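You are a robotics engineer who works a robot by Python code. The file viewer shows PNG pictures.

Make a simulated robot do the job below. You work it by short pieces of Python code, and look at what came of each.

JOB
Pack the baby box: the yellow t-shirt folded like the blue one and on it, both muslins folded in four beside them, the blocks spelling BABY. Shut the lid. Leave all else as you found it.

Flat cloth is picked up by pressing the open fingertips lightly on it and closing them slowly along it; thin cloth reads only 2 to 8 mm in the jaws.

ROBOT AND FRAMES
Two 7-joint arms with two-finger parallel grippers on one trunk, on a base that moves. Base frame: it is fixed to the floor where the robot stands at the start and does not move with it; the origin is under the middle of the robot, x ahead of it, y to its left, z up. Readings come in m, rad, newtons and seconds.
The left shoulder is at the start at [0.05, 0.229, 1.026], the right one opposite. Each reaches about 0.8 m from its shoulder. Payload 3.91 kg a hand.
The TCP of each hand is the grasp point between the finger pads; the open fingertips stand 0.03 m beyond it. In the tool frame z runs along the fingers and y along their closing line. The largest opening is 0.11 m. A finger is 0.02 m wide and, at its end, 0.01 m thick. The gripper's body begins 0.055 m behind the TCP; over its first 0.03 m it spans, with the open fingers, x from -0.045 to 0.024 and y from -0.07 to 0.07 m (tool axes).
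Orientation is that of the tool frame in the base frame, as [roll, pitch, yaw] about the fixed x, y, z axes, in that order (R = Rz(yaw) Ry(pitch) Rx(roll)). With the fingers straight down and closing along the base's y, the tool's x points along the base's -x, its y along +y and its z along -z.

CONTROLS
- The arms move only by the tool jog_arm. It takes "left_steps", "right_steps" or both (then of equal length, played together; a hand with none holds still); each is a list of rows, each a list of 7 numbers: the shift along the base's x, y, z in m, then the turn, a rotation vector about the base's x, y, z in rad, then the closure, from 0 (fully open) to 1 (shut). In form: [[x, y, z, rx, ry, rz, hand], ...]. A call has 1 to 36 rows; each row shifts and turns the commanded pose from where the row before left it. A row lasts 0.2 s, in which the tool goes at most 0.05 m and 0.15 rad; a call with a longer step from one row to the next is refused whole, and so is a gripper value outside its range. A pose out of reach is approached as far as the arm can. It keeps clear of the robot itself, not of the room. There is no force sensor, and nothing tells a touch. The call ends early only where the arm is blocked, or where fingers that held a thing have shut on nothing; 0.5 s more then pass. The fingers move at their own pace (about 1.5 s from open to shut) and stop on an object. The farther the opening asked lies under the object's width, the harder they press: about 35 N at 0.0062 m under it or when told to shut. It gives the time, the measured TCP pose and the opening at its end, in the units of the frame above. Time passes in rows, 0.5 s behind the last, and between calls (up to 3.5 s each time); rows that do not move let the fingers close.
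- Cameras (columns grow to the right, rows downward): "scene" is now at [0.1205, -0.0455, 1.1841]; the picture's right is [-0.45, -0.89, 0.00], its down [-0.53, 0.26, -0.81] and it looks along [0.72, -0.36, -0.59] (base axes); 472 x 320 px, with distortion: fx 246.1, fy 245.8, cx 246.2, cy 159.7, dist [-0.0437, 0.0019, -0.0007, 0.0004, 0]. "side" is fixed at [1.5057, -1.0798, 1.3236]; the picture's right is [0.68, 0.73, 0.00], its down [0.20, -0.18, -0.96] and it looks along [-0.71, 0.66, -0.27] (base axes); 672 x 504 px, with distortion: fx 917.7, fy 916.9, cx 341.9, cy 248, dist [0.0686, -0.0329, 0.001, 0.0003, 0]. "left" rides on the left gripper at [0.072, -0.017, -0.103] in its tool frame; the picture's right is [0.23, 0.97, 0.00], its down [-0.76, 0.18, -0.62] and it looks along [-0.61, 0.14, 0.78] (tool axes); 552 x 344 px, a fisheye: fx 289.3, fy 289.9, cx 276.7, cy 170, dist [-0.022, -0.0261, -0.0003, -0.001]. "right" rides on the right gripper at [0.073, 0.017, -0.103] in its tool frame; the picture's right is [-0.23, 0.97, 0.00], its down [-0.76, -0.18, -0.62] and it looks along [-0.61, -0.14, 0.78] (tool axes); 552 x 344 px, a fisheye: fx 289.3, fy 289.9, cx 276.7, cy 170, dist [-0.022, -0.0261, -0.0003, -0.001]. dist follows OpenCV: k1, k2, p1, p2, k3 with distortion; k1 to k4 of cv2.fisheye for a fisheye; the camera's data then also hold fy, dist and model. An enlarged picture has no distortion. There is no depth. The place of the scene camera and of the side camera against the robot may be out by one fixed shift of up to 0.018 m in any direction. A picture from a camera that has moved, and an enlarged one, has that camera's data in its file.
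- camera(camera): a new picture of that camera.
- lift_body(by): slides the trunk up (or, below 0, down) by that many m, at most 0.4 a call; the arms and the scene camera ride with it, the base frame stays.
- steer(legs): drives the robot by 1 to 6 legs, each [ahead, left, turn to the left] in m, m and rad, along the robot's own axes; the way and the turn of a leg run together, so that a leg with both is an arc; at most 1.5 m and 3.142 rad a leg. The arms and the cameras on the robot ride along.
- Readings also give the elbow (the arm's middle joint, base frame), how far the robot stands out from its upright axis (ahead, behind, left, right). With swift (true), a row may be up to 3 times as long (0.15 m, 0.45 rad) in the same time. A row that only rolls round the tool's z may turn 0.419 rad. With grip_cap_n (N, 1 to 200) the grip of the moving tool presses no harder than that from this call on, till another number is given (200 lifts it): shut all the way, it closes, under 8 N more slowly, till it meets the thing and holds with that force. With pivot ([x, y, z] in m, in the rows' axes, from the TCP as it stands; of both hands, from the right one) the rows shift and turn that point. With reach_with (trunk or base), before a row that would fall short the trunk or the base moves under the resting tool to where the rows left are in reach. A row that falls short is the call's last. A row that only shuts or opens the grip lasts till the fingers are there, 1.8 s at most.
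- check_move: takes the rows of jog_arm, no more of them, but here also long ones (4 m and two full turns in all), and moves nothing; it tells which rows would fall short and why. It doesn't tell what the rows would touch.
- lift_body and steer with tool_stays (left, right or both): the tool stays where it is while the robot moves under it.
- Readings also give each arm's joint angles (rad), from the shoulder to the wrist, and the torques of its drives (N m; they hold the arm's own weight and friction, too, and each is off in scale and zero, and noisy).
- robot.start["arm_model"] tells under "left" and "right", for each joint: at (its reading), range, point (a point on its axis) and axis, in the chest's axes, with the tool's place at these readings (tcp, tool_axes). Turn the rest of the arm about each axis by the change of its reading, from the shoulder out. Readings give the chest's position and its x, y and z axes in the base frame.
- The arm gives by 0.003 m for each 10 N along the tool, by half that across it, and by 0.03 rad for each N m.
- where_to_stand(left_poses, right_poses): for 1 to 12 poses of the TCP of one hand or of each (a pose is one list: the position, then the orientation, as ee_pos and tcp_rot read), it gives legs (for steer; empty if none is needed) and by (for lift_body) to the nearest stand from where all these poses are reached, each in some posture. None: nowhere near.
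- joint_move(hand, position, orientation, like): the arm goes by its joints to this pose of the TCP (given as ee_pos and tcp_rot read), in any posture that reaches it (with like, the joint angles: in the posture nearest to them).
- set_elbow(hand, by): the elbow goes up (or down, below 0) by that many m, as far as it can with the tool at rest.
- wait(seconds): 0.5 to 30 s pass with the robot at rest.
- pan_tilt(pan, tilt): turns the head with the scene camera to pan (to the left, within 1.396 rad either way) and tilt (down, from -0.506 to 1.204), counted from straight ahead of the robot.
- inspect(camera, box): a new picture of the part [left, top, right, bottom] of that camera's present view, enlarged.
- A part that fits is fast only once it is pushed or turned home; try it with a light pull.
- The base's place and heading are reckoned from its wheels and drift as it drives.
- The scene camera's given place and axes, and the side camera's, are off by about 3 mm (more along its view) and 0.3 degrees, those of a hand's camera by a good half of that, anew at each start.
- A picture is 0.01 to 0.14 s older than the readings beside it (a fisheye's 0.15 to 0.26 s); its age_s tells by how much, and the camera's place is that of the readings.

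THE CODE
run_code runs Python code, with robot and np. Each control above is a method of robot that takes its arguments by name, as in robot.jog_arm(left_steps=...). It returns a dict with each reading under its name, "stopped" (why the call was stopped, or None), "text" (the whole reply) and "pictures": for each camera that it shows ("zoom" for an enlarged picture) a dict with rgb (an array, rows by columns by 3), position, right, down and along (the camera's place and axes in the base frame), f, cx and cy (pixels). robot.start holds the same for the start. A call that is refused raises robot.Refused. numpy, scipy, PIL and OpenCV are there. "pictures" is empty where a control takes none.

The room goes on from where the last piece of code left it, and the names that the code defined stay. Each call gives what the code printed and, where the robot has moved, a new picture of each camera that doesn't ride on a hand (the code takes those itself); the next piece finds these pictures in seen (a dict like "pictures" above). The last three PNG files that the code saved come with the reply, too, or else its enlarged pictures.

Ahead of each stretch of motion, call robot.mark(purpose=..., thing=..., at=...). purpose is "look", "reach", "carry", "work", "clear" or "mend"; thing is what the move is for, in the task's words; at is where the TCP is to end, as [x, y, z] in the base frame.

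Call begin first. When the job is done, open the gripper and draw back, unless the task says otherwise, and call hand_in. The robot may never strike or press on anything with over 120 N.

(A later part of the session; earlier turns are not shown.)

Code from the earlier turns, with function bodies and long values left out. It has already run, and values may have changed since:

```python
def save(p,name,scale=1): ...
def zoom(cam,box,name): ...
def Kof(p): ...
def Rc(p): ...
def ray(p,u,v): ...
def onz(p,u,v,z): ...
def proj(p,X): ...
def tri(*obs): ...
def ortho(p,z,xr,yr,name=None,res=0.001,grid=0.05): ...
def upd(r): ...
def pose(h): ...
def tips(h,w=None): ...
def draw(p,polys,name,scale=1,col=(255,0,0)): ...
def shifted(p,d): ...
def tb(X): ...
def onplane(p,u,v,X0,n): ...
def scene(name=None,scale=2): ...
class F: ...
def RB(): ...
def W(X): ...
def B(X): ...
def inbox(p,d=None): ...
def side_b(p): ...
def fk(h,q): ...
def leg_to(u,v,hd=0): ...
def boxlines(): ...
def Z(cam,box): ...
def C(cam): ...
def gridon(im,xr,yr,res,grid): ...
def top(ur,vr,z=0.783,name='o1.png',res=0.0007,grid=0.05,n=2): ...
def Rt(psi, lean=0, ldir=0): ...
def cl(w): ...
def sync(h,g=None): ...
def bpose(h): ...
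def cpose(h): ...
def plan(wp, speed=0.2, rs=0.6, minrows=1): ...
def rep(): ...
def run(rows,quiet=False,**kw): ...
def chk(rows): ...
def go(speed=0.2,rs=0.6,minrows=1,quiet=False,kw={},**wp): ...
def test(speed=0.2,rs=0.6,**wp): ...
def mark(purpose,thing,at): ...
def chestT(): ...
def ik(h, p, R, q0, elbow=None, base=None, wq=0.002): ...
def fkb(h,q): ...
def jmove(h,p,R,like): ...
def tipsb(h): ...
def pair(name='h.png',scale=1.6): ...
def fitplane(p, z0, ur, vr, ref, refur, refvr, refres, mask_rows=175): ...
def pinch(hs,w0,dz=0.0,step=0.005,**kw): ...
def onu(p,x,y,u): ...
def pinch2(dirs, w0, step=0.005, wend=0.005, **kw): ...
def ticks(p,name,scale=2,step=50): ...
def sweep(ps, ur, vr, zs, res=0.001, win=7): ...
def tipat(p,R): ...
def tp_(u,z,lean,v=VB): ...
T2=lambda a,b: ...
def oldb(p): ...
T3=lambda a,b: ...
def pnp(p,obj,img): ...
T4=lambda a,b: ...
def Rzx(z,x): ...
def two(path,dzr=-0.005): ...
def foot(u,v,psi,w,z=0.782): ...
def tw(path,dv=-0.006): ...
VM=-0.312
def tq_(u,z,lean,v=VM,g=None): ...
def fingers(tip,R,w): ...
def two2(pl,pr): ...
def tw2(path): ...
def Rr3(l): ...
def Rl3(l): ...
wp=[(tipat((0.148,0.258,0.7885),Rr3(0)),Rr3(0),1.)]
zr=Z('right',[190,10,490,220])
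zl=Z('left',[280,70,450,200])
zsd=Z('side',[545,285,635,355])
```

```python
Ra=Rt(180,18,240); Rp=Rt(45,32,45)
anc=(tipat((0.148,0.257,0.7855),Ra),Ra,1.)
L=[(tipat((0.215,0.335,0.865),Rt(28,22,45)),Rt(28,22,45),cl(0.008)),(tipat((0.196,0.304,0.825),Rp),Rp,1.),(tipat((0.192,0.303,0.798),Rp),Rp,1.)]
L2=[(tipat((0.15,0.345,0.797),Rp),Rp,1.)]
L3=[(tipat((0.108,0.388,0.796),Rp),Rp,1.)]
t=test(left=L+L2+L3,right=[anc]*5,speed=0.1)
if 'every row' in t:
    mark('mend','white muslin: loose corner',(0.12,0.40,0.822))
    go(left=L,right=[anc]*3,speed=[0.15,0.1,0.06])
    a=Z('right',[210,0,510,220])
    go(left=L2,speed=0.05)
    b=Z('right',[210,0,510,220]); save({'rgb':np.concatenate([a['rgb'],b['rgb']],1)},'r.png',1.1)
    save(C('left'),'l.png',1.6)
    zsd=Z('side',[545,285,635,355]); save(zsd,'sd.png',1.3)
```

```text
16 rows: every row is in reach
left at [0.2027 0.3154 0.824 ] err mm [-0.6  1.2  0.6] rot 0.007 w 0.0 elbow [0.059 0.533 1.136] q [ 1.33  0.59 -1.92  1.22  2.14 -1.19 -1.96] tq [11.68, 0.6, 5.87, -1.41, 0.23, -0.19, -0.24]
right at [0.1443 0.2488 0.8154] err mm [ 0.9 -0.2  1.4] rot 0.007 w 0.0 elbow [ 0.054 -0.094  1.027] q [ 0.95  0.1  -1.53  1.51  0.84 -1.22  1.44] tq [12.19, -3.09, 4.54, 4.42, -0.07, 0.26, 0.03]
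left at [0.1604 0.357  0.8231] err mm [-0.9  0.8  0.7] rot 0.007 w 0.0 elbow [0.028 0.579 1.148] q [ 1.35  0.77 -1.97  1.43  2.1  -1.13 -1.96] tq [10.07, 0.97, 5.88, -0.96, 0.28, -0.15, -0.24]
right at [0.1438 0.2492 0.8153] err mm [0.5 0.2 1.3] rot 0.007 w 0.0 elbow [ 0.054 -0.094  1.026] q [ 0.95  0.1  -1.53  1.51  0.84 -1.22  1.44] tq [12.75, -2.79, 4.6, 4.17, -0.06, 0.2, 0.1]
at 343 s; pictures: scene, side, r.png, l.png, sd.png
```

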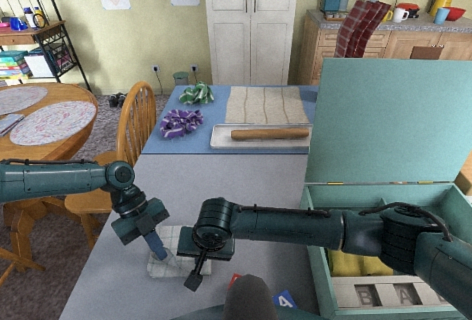

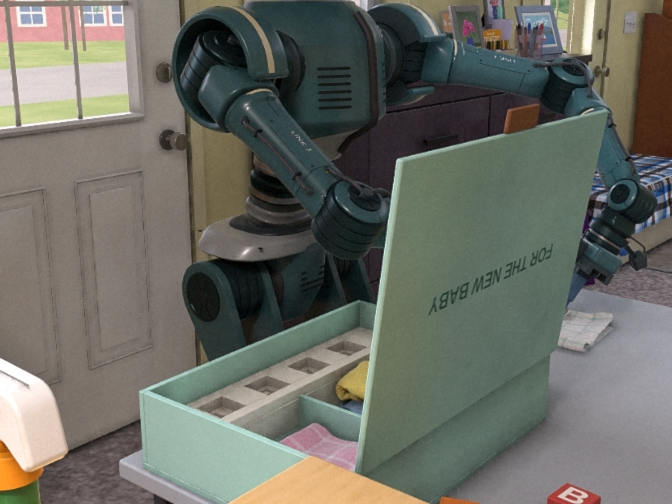

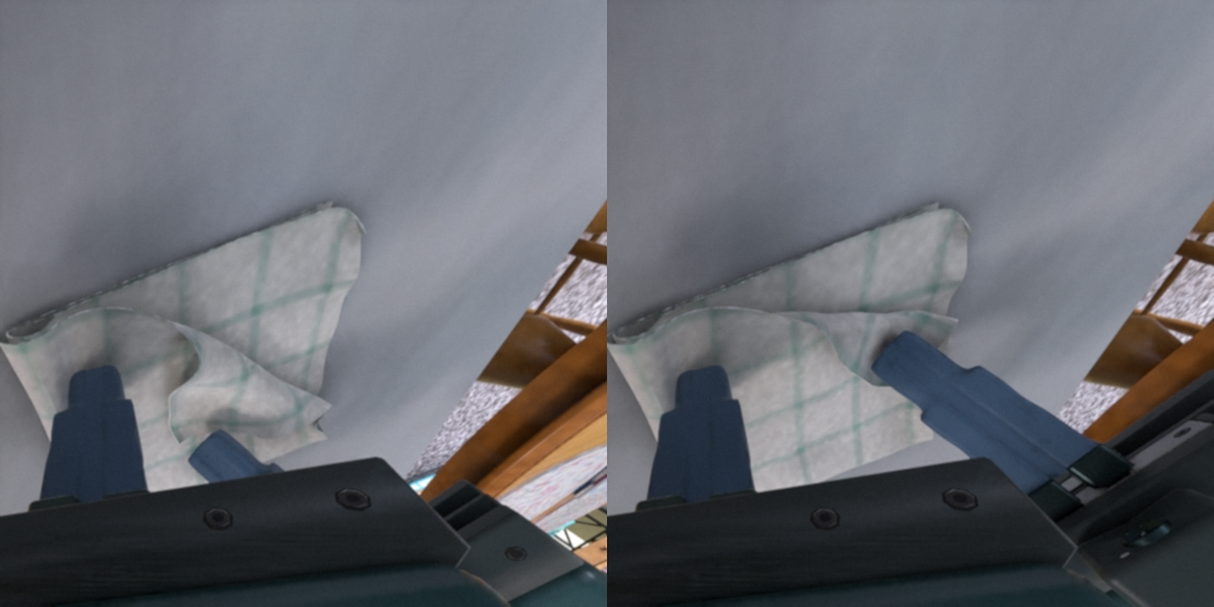

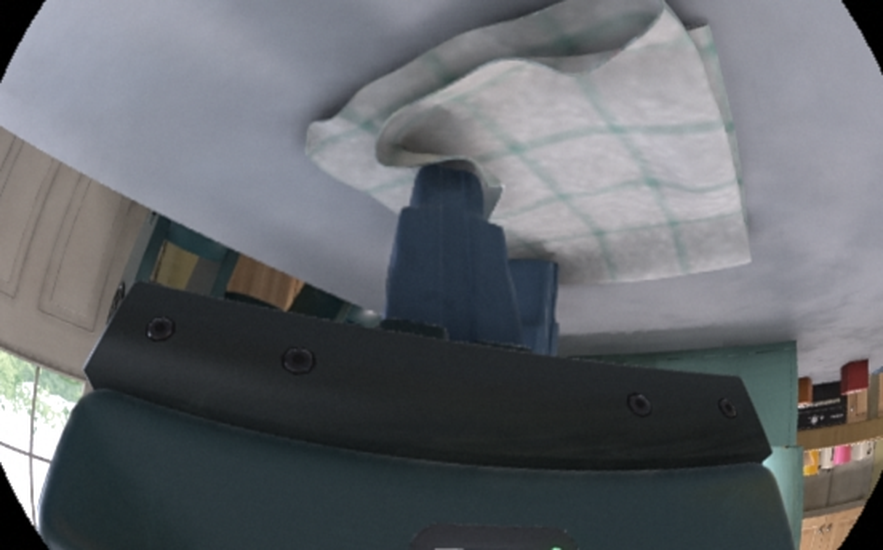

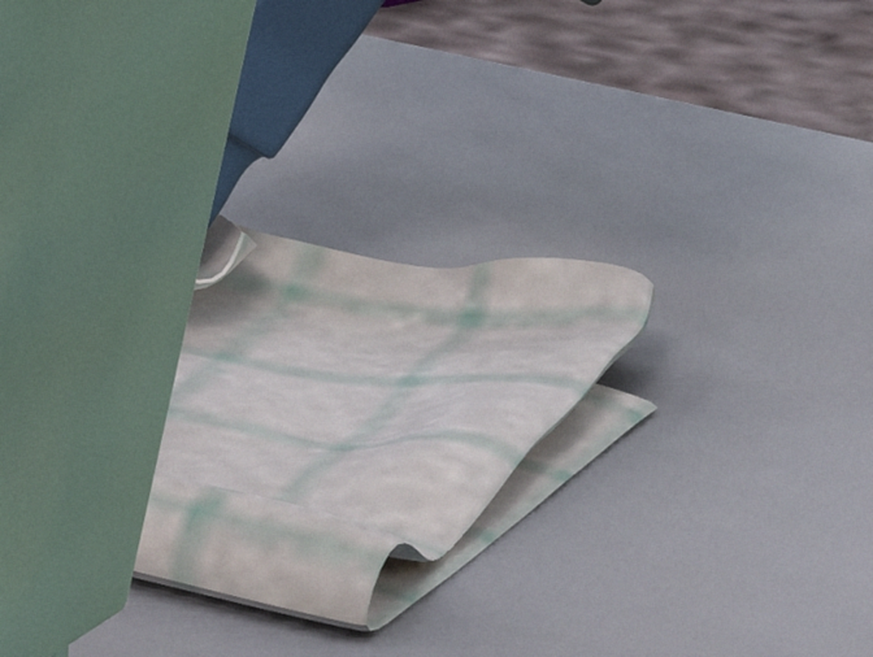

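```python
L3=[(tipat((0.118,0.37,0.7955),Rp),Rp,1.),(tipat((0.092,0.392,0.795),Rp),Rp,1.),(tipat((0.095,0.40,0.84),Rp),Rp,1.),(np.array([0.2,0.44,0.93]),Rt(30,12,45),cl(0.02))]
t=test(left=L3,speed=[0.05,0.05,0.1,0.15])
go(left=L3,speed=[0.05,0.05,0.1,0.15])
zr=Z('right',[210,0,510,220]); save(zr,'r.png',1.6)
save(C('left'),'l.png',1.6)
zs=Z('scene',[135,220,225,285]); save(zs,'s.png',2)
```

```text
14 rows: every row is in reach
left at [0.1999 0.4412 0.9305] err mm [-0.1  1.2  0.5] rot 0.005 w 0.0199 elbow [-0.011  0.622  1.215] q [ 1.67  0.98 -1.99  1.63  1.83 -1.27 -2.05] tq [10.46, -0.72, 7.21, -1.89, 0.01, -0.06, -0.17]
right at [0.144  0.2492 0.8152] err mm [0.7 0.2 1.2] rot 0.007 w 0.0 elbow [ 0.054 -0.094  1.025] q [ 0.95  0.1  -1.53  1.52  0.84 -1.23  1.44] tq [12.3, -3.18, 4.91, 4.64, -0.09, 0.28, 0.08]
at 346 s; pictures: scene, side, r.png, l.png, s.png
```

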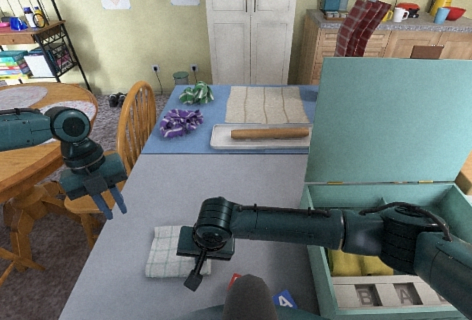

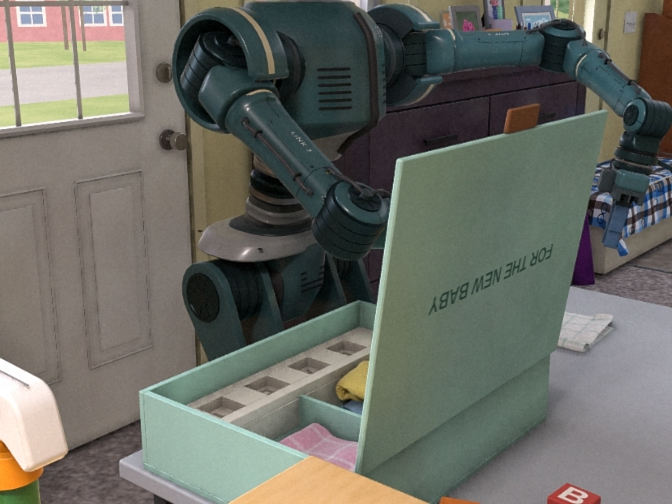

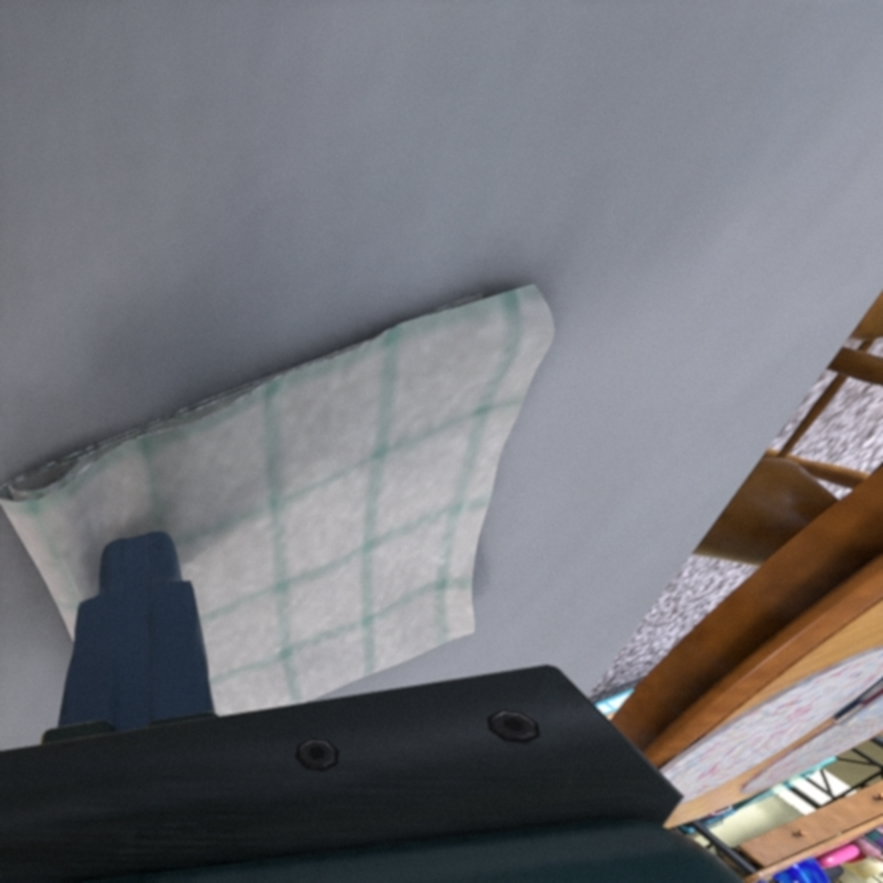

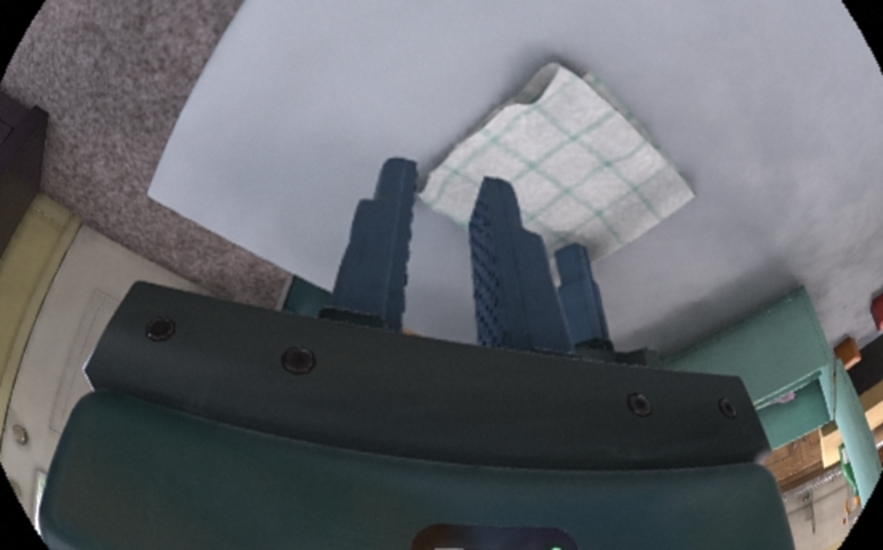

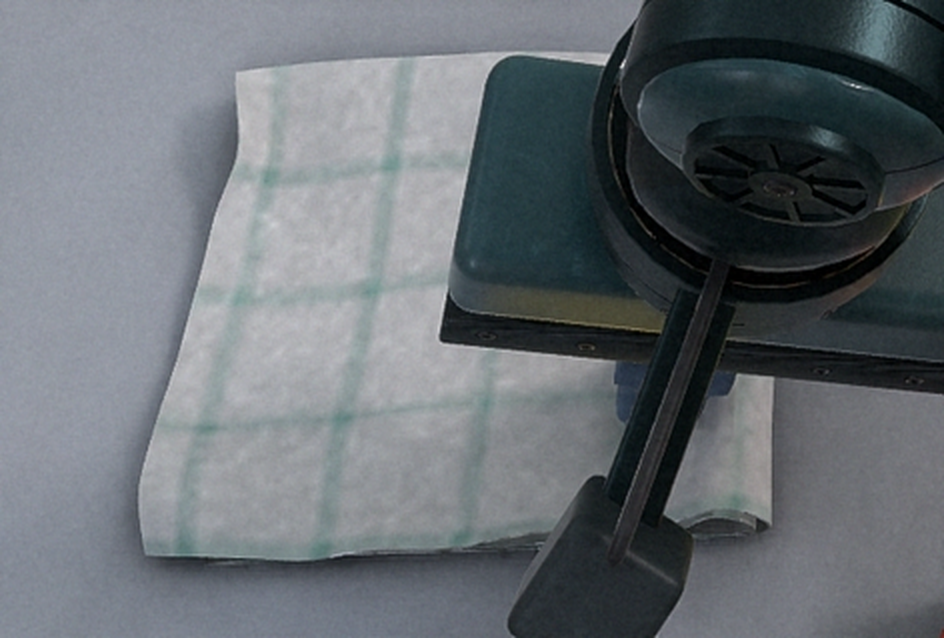

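```python
mark('reach','folded white muslin',(0.178,0.24,0.81))
Ra2=Rt(180,12,240); Rp=Rt(182,4,272)
wp=[(tipat((0.151,0.241,0.7868),Ra2),Ra2,1.),(tipat((0.153,0.24,0.81),Rt(180,8,250)),Rt(180,8,250),1.),(tipat((0.175,0.238,0.84),Rp),Rp,cl(0.046))]
go(right=wp,speed=[0.04,0.08,0.08])
zr=Z('right',[190,0,500,220]); save(zr,'r0.png',1.5)
im=ortho(zr,0.787,(0.08,0.28),(0.19,0.41),None,0.0003,0); gridon(im,(0.08,0.28),(0.19,0.41),0.0003,0.02).save('r.png')
zl=Z('left',[245,20,455,200]); save(zl,'l.png',1.5)
```

```text
left at [0.1998 0.441  0.9301] err mm [-0.2  1.   0.1] rot 0.005 w 0.0199 elbow [-0.011  0.622  1.216] q [ 1.66  0.97 -1.99  1.63  1.83 -1.27 -2.05] tq [10.28, -0.67, 6.55, -1.8, 0.11, -0.05, -0.21]
right at [0.1756 0.2362 0.871 ] err mm [0.5 0.3 1.1] rot 0.002 w 0.0457 elbow [ 0.08  -0.061  1.072] q [ 1.11 -0.   -1.46  1.33  1.12 -1.5   1.27] tq [14.58, -2.92, 4.89, 3.25, 0.05, 0.02, 0.12]
at 348 s; pictures: scene, side, r0.png, r.png, l.png
```

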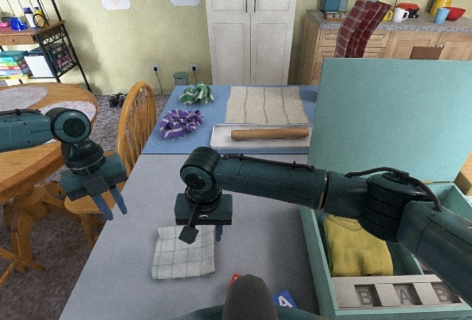

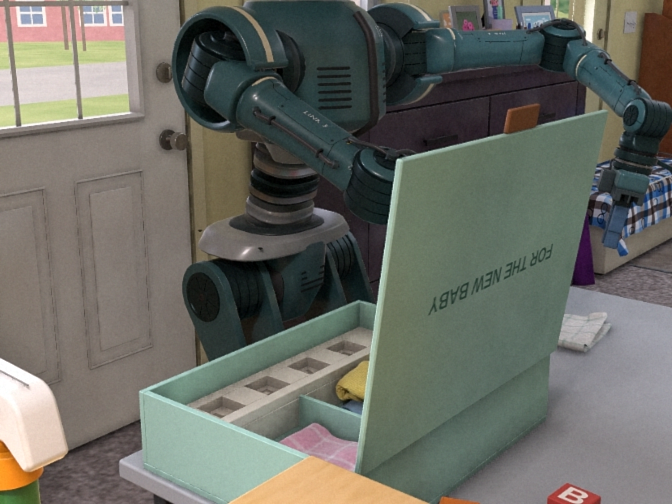

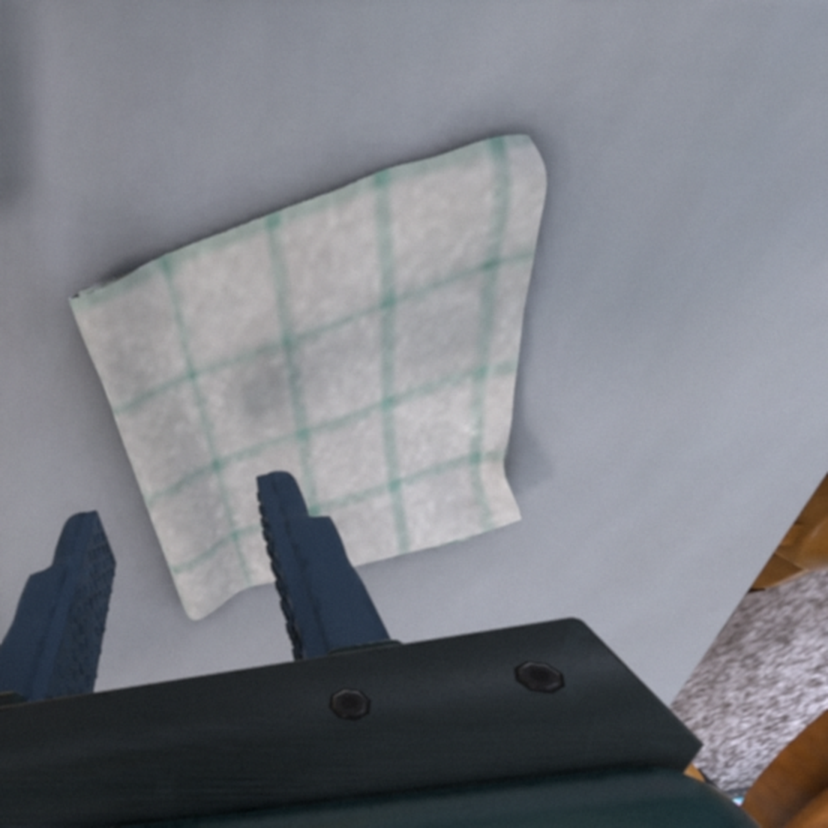

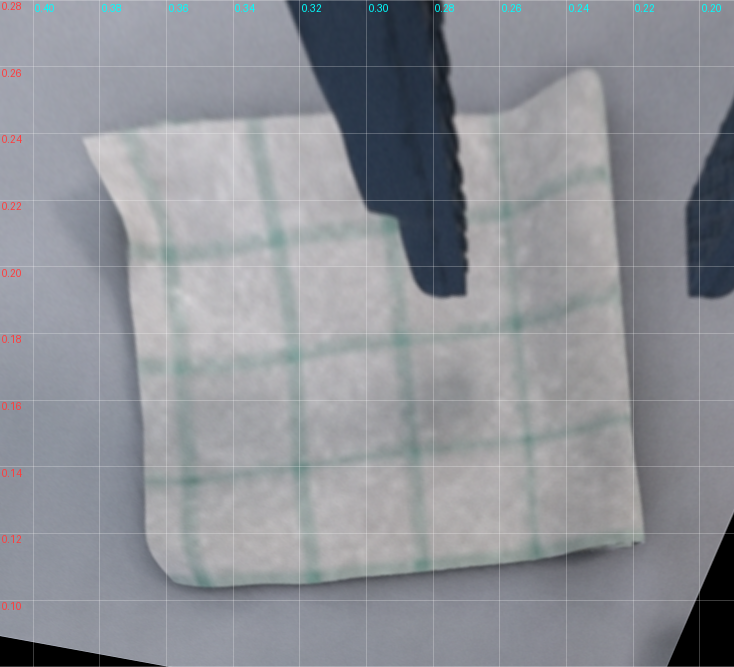

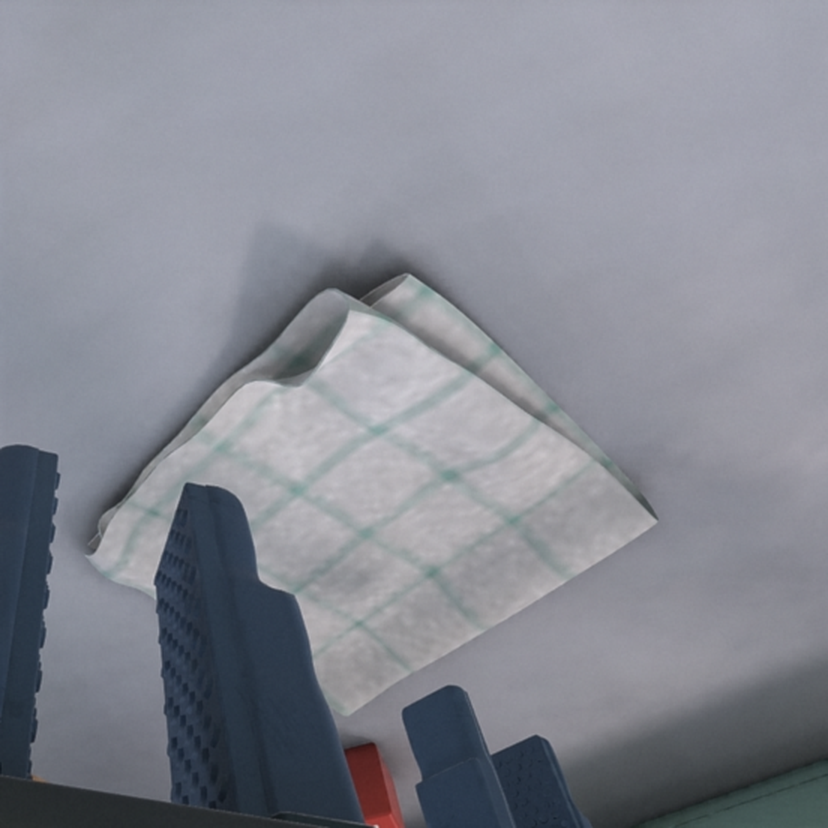

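```python
Rp=Rt(184.5,4,274.5); dv=np.array([-np.sin(np.radians(4.5)),np.cos(np.radians(4.5)),0])
wp=[(tipat((0.177,0.2415,0.80),Rp),Rp,cl(0.046)),(tipat((0.177,0.2415,0.7785),Rp),Rp,cl(0.046))]
go(right=wp,speed=[0.08,0.04])
a=Z('right',[185,50,405,230])
rows=[]; d=RB()@dv
for w in (0.041,0.036,0.031,0.026,0.021): rows.append(list(d*0.0025)+[0,0,0,cl(w)])
run({'right':np.array(rows)})
b=Z('right',[185,50,405,230])
save({'rgb':np.concatenate([a['rgb'],b['rgb']],1)},'r.png',1)
save(Z('left',[245,20,455,200]),'l.png',1.3)
```

```text
left at [0.1995 0.4409 0.9304] err mm [-0.5  0.9  0.4] rot 0.005 w 0.0199 elbow [-0.011  0.622  1.216] q [ 1.66  0.98 -1.99  1.63  1.83 -1.27 -2.05] tq [9.47, -0.72, 6.36, -1.66, 0.09, -0.04, -0.26]
right at [0.1776 0.2401 0.813 ] err mm [0.4 0.7 4.6] rot 0.003 w 0.0457 elbow [ 0.067 -0.047  1.049] q [ 1.03 -0.05 -1.5   1.18  1.06 -1.39  1.16] tq [10.44, -1.45, 2.16, 3.03, -0.05, 0.3, 0.08]
left at [0.1997 0.4406 0.9307] err mm [-0.3  0.6  0.7] rot 0.005 w 0.0199 elbow [-0.011  0.622  1.216] q [ 1.66  0.97 -1.99  1.63  1.83 -1.27 -2.05] tq [9.69, -1.01, 6.77, -1.57, 0.01, -0.08, -0.16]
right at [0.1777 0.2495 0.812 ] err mm [ 1.5 -2.4  3.6] rot 0.011 w 0.0208 elbow [ 0.065 -0.035  1.05 ] q [ 1.03 -0.09 -1.5   1.13  1.06 -1.39  1.16] tq [10.29, -6.35, 3.01, 4.27, 0.56, 1.48, 0.08]
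at 351 s; pictures: scene, side, r.png, l.png
```

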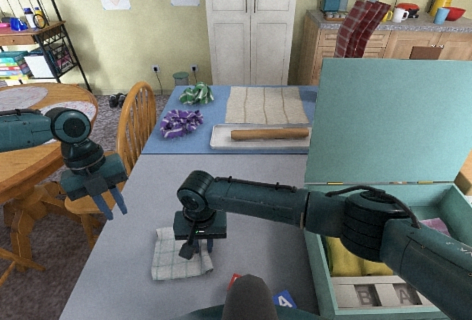

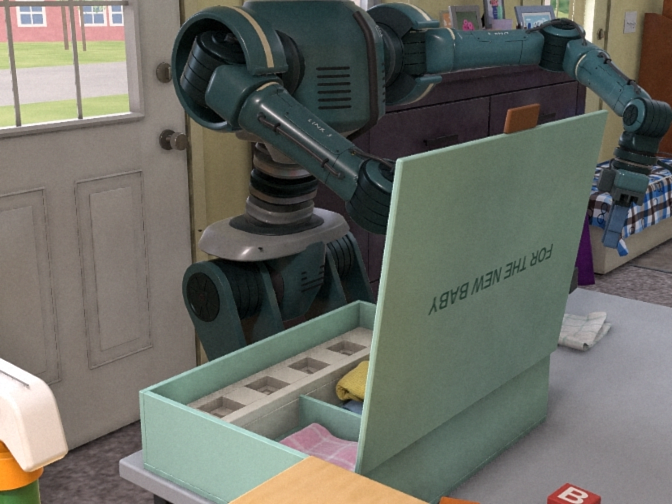

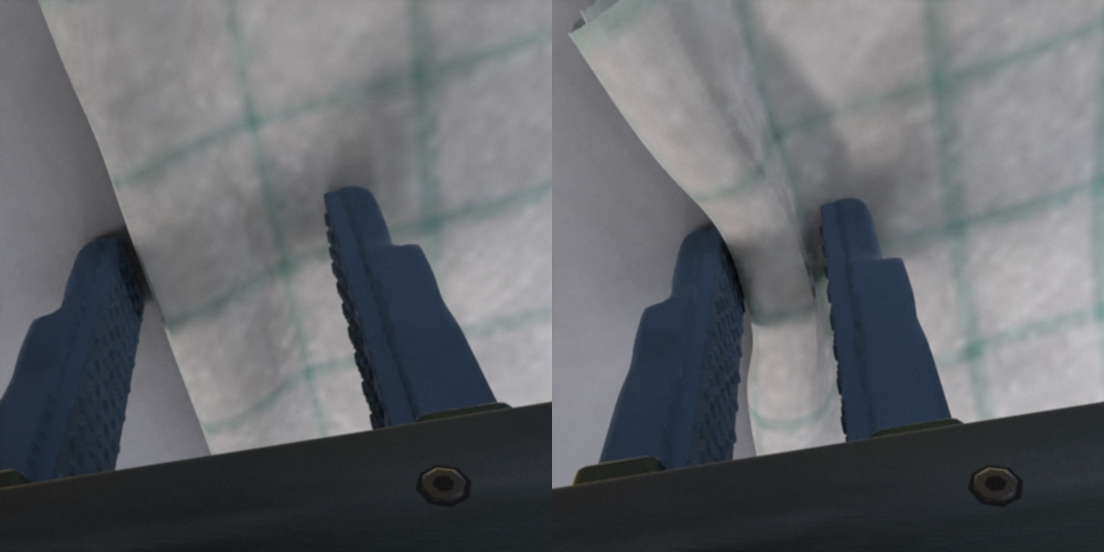

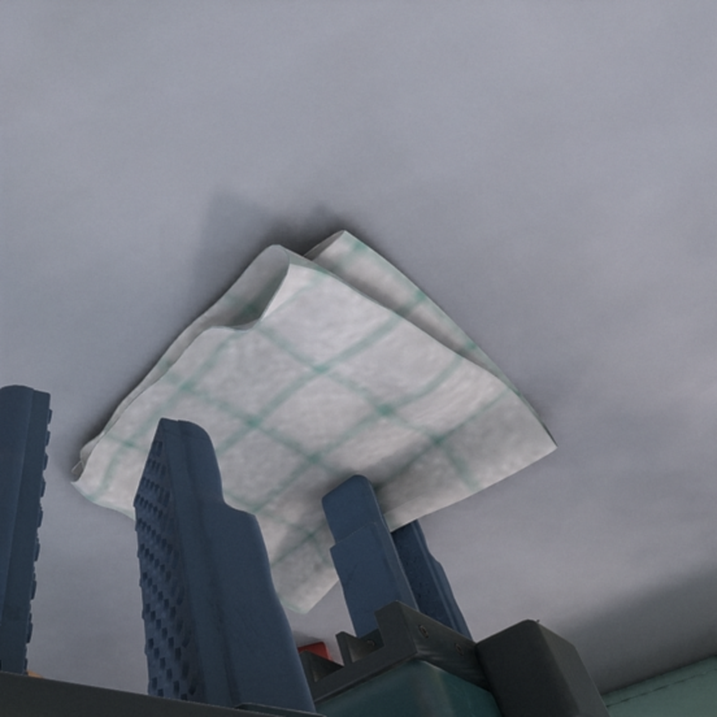

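```python
d=RB()@dv
run({'right':np.array([list(d*0.0025)+[0,0,0,cl(0.016)],list(d*0.002)+[0,0,0,cl(0.012)],list(d*0.002+[0,0,0.001])+[0,0,0,1.],[0,0,0,0,0,0,1.]])})
mark('carry','folded white muslin',(0.135,VM,0.84))
go(right=[(np.array([0.175,0.27,0.85]),Rt(184),1),(np.array([0.174,0.288,0.905]),Rt(182),1)],speed=0.1)
save(Z('left',[225,20,455,220]),'l.png',1.3); save(Z('side',[540,250,660,370]),'sd.png',1.3); save(Z('scene',[140,195,245,285]),'s.png',1.8)
```

```text
left at [0.1998 0.4408 0.9306] err mm [-0.2  0.8  0.6] rot 0.005 w 0.0199 elbow [-0.011  0.622  1.216] q [ 1.66  0.98 -1.99  1.63  1.83 -1.27 -2.05] tq [10.15, -0.45, 6.54, -1.86, 0.06, -0.04, -0.17]
right at [0.1763 0.2585 0.8124] err mm [0.7 0.1 3. ] rot 0.005 w 0.0095 elbow [ 0.064 -0.029  1.05 ] q [ 1.03 -0.11 -1.5   1.11  1.05 -1.38  1.16] tq [11.35, -3.16, 3.52, 4.0, 0.08, 0.3, 0.08]
left at [0.2    0.4411 0.9303] err mm [0.  1.1 0.3] rot 0.005 w 0.0199 elbow [-0.011  0.622  1.216] q [ 1.66  0.98 -1.99  1.63  1.83 -1.27 -2.05] tq [10.04, -0.75, 6.45, -1.79, 0.1, 0.0, -0.18]
right at [0.1744 0.2879 0.9054] err mm [ 0.4 -0.1  0.4] rot 0.007 w 0.003 elbow [0.08  0.004 1.097] q [ 1.19 -0.22 -1.44  1.12  1.14 -1.6   1.27] tq [14.46, -3.06, 4.76, 3.51, 0.02, -0.14, 0.06]
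at 354 s; pictures: scene, side, l.png, sd.png, s.png
```

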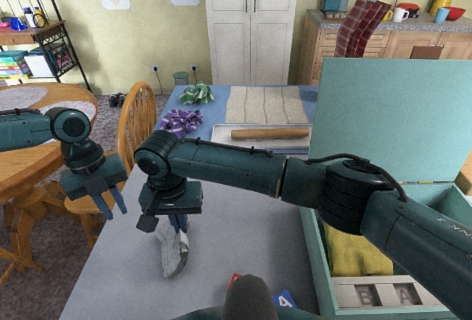

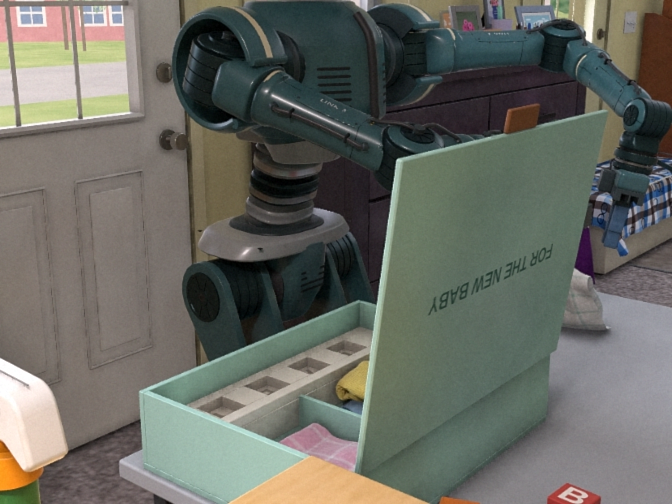

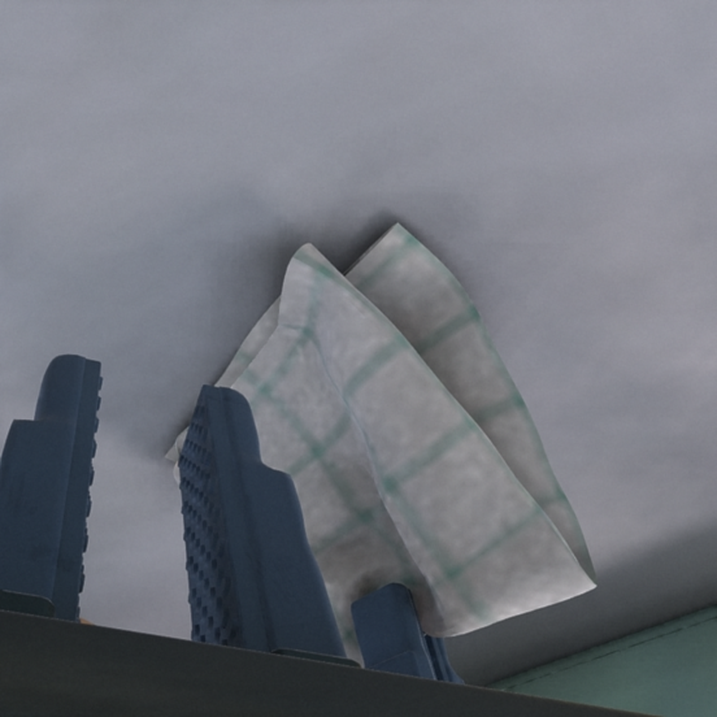

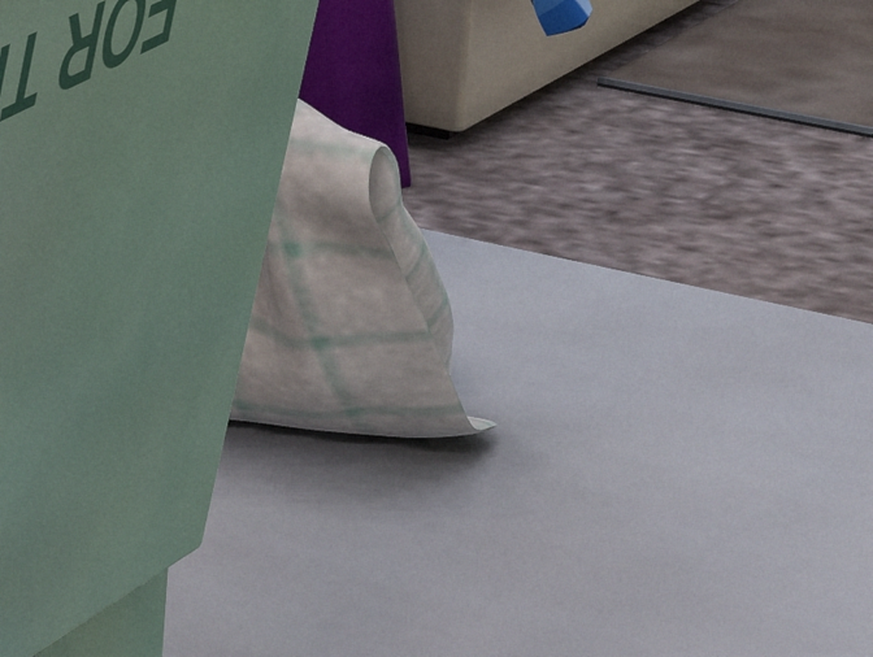

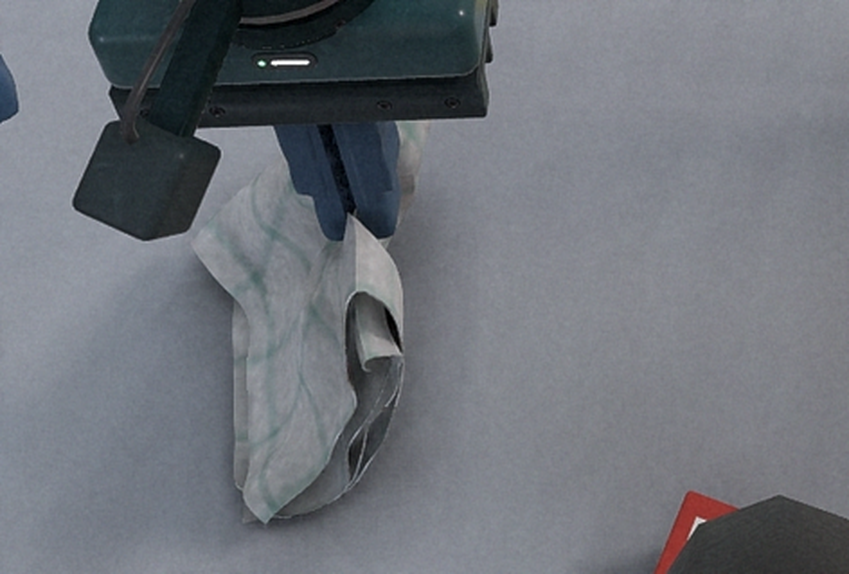

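```python
go(right=[(np.array([0.174,0.28,0.95]),Rt(180),1),(np.array([0.175,0.25,0.995]),Rt(175),1)],speed=0.1)
save(Z('left',[285,60,515,260]),'l.png',1.3); save(Z('side',[520,190,660,340]),'sd.png',1.3); save(Z('scene',[150,175,255,275]),'s.png',1.8)
```

```text
left at [0.1999 0.4411 0.9303] err mm [-0.1  1.1  0.3] rot 0.005 w 0.0199 elbow [-0.011  0.622  1.216] q [ 1.66  0.98 -1.99  1.63  1.83 -1.27 -2.05] tq [9.75, -0.72, 6.8, -1.18, 0.02, -0.08, -0.19]
right at [0.1753 0.2498 0.9962] err mm [ 0.3 -0.2  1.2] rot 0.005 w 0.003 elbow [ 0.099 -0.036  1.131] q [ 1.31 -0.09 -1.31  1.36  1.24 -1.78  1.46] tq [15.01, -2.0, 4.87, 2.46, 0.07, -0.18, 0.07]
at 356 s; pictures: scene, side, l.png, sd.png, s.png
```

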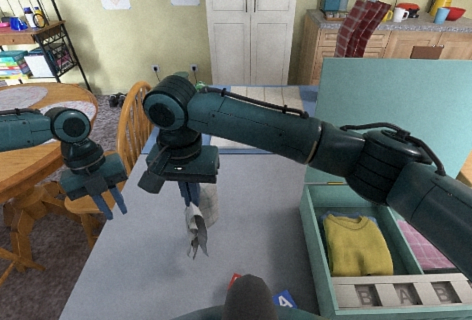

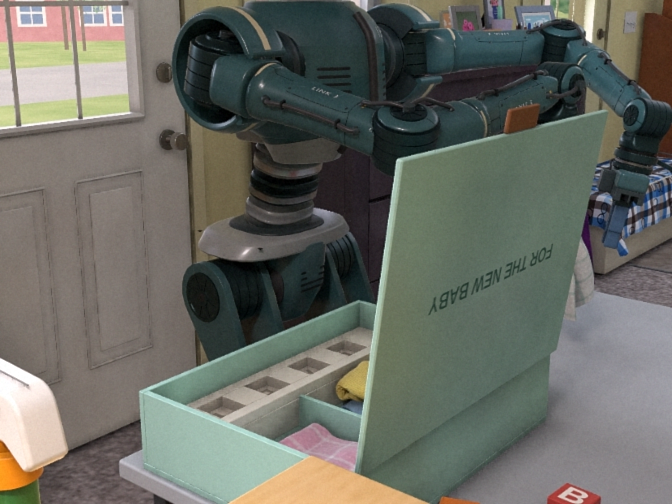

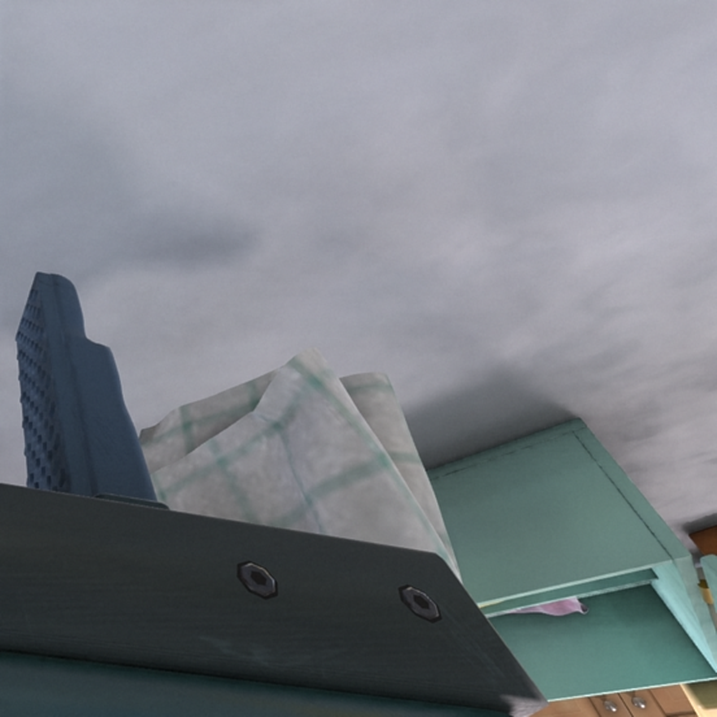

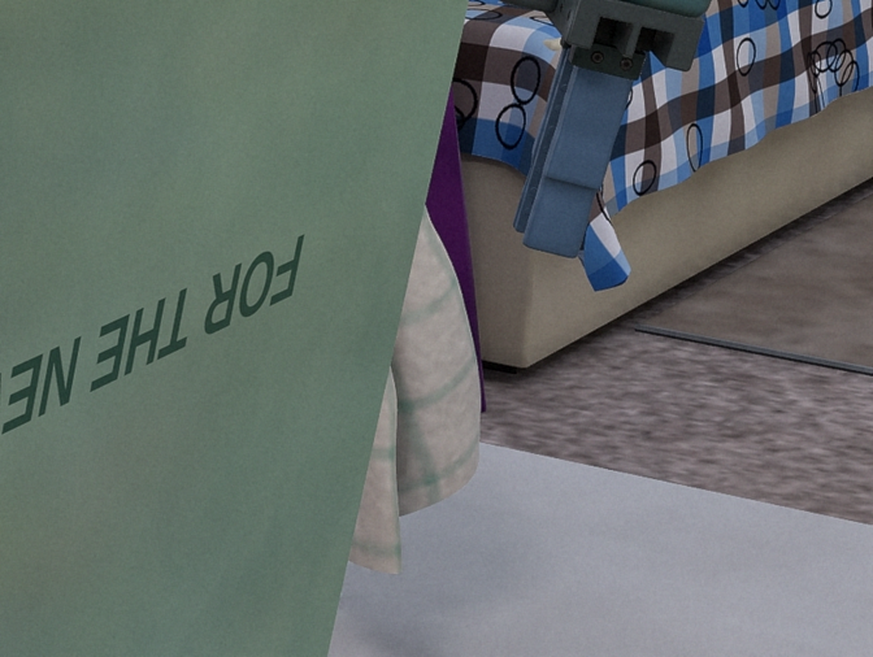

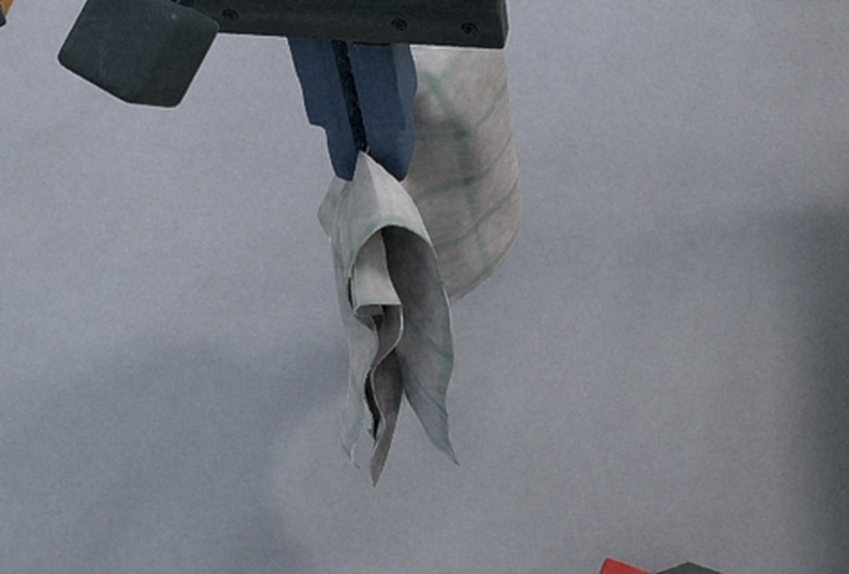

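```python
VM=-0.314
wp=[(np.array([0.175,0.16,1.06]),Rt(158),1),(np.array([0.17,0.0,1.08]),Rt(132,3,180),1),(np.array([0.18,-0.2,1.08]),Rt(102,10,180),1),tq_(0.22,1.035,16,-0.30,1),tq_(0.245,0.975,18,VM,1),tq_(0.255,0.935,19,VM,1)]
sp=[0.15,0.18,0.18,0.14,0.1,0.07]
t=test(right=wp,speed=sp)
go(right=wp,speed=sp)
save(Z('right',[130,0,400,220]),'r.png',1.6); save(Z('side',[260,320,400,480]),'sd.png',1.3); save(Z('scene',[380,170,472,280]),'s.png',1.8)
```

```text
24 rows: every row is in reach
left at [0.2    0.4409 0.9303] err mm [-0.   0.9  0.3] rot 0.005 w 0.0199 elbow [-0.011  0.622  1.216] q [ 1.66  0.98 -1.99  1.63  1.83 -1.27 -2.05] tq [9.81, -0.47, 6.57, -1.5, 0.08, -0.03, -0.21]
right at [ 0.2456 -0.3144  0.9636] err mm [ 0.4 -0.4  0.2] rot 0.003 w 0.003 elbow [-0.108 -0.377  1.175] q [ 1.18  1.32 -1.3   1.61  1.37 -1.16  1.88] tq [9.97, 5.53, 5.83, 1.58, -0.11, 0.3, 0.17]
at 363 s; pictures: scene, side, r.png, sd.png, s.png
```

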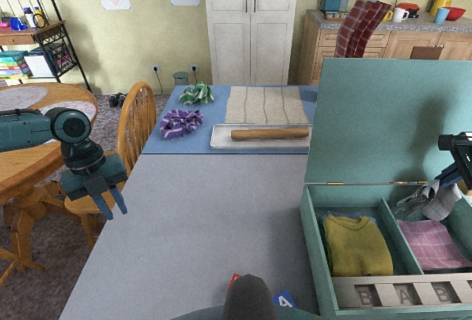

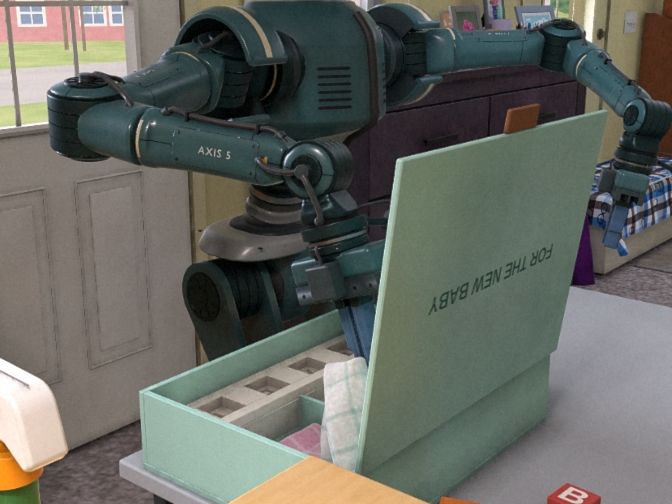

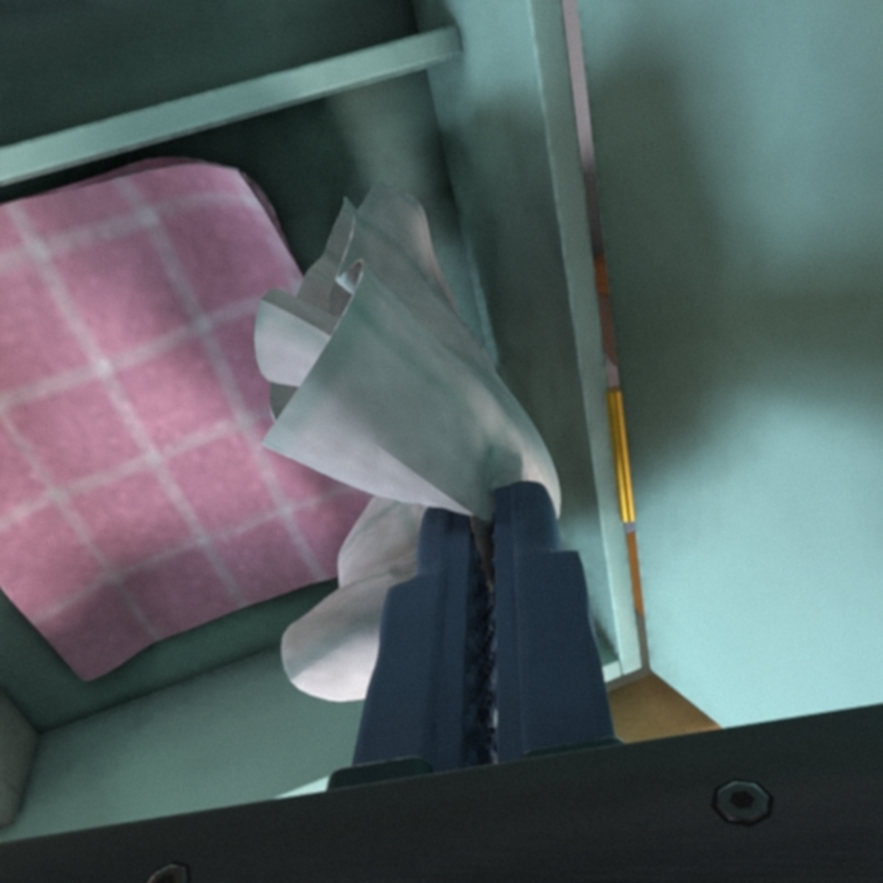

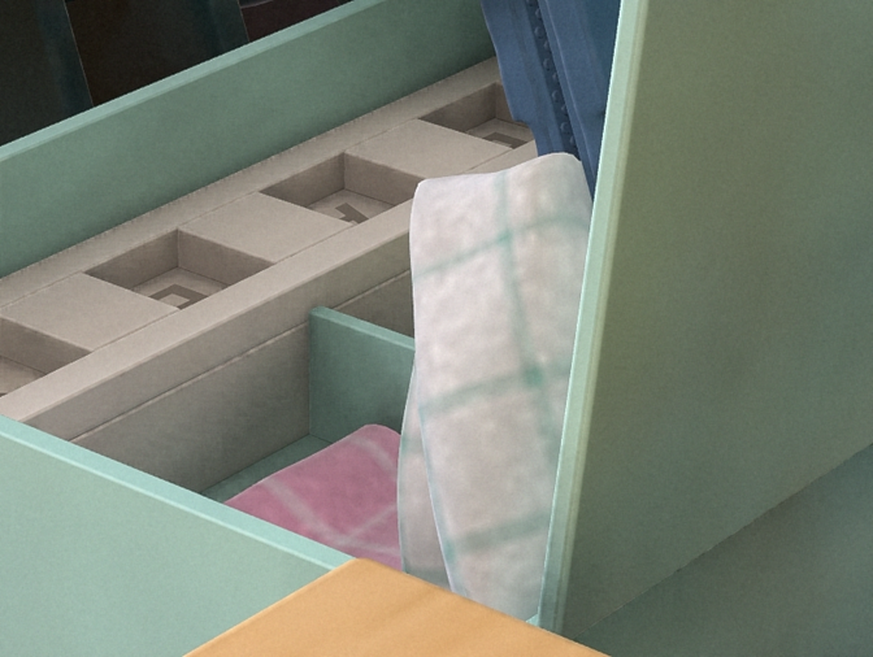

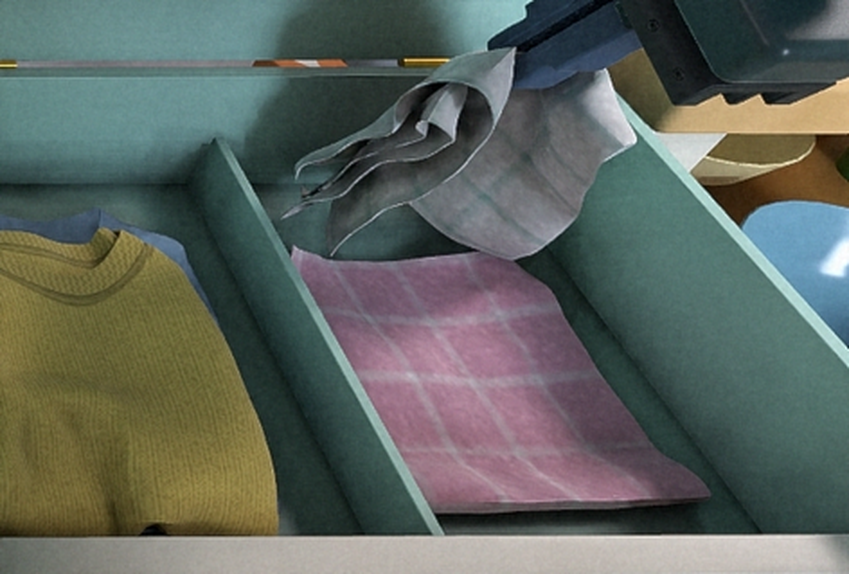

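```python
wp=[tq_(0.256,0.912,19,VM,1),tq_(0.232,0.895,16,VM,1),tq_(0.195,0.872,10,VM,1)]
go(right=wp,speed=0.06)
save(Z('right',[160,0,430,220]),'r.png',1.6); save(Z('side',[240,340,400,480]),'sd.png',1.3); save(Z('scene',[380,170,472,280]),'s.png',1.8)
```

```text
left at [0.1999 0.441  0.9303] err mm [-0.1  1.   0.3] rot 0.005 w 0.0199 elbow [-0.011  0.622  1.216] q [ 1.66  0.98 -1.99  1.63  1.83 -1.27 -2.05] tq [9.91, -0.68, 6.73, -1.55, 0.05, -0.01, -0.14]
right at [ 0.1903 -0.3136  0.9026] err mm [0.5 0.4 1.1] rot 0.005 w 0.003 elbow [-0.124 -0.381  1.17 ] q [ 1.06  1.36 -1.35  1.66  1.38 -1.15  1.9 ] tq [9.21, 6.27, 5.28, 1.13, 0.06, 0.1, 0.11]
at 365 s; pictures: scene, side, r.png, sd.png, s.png
```

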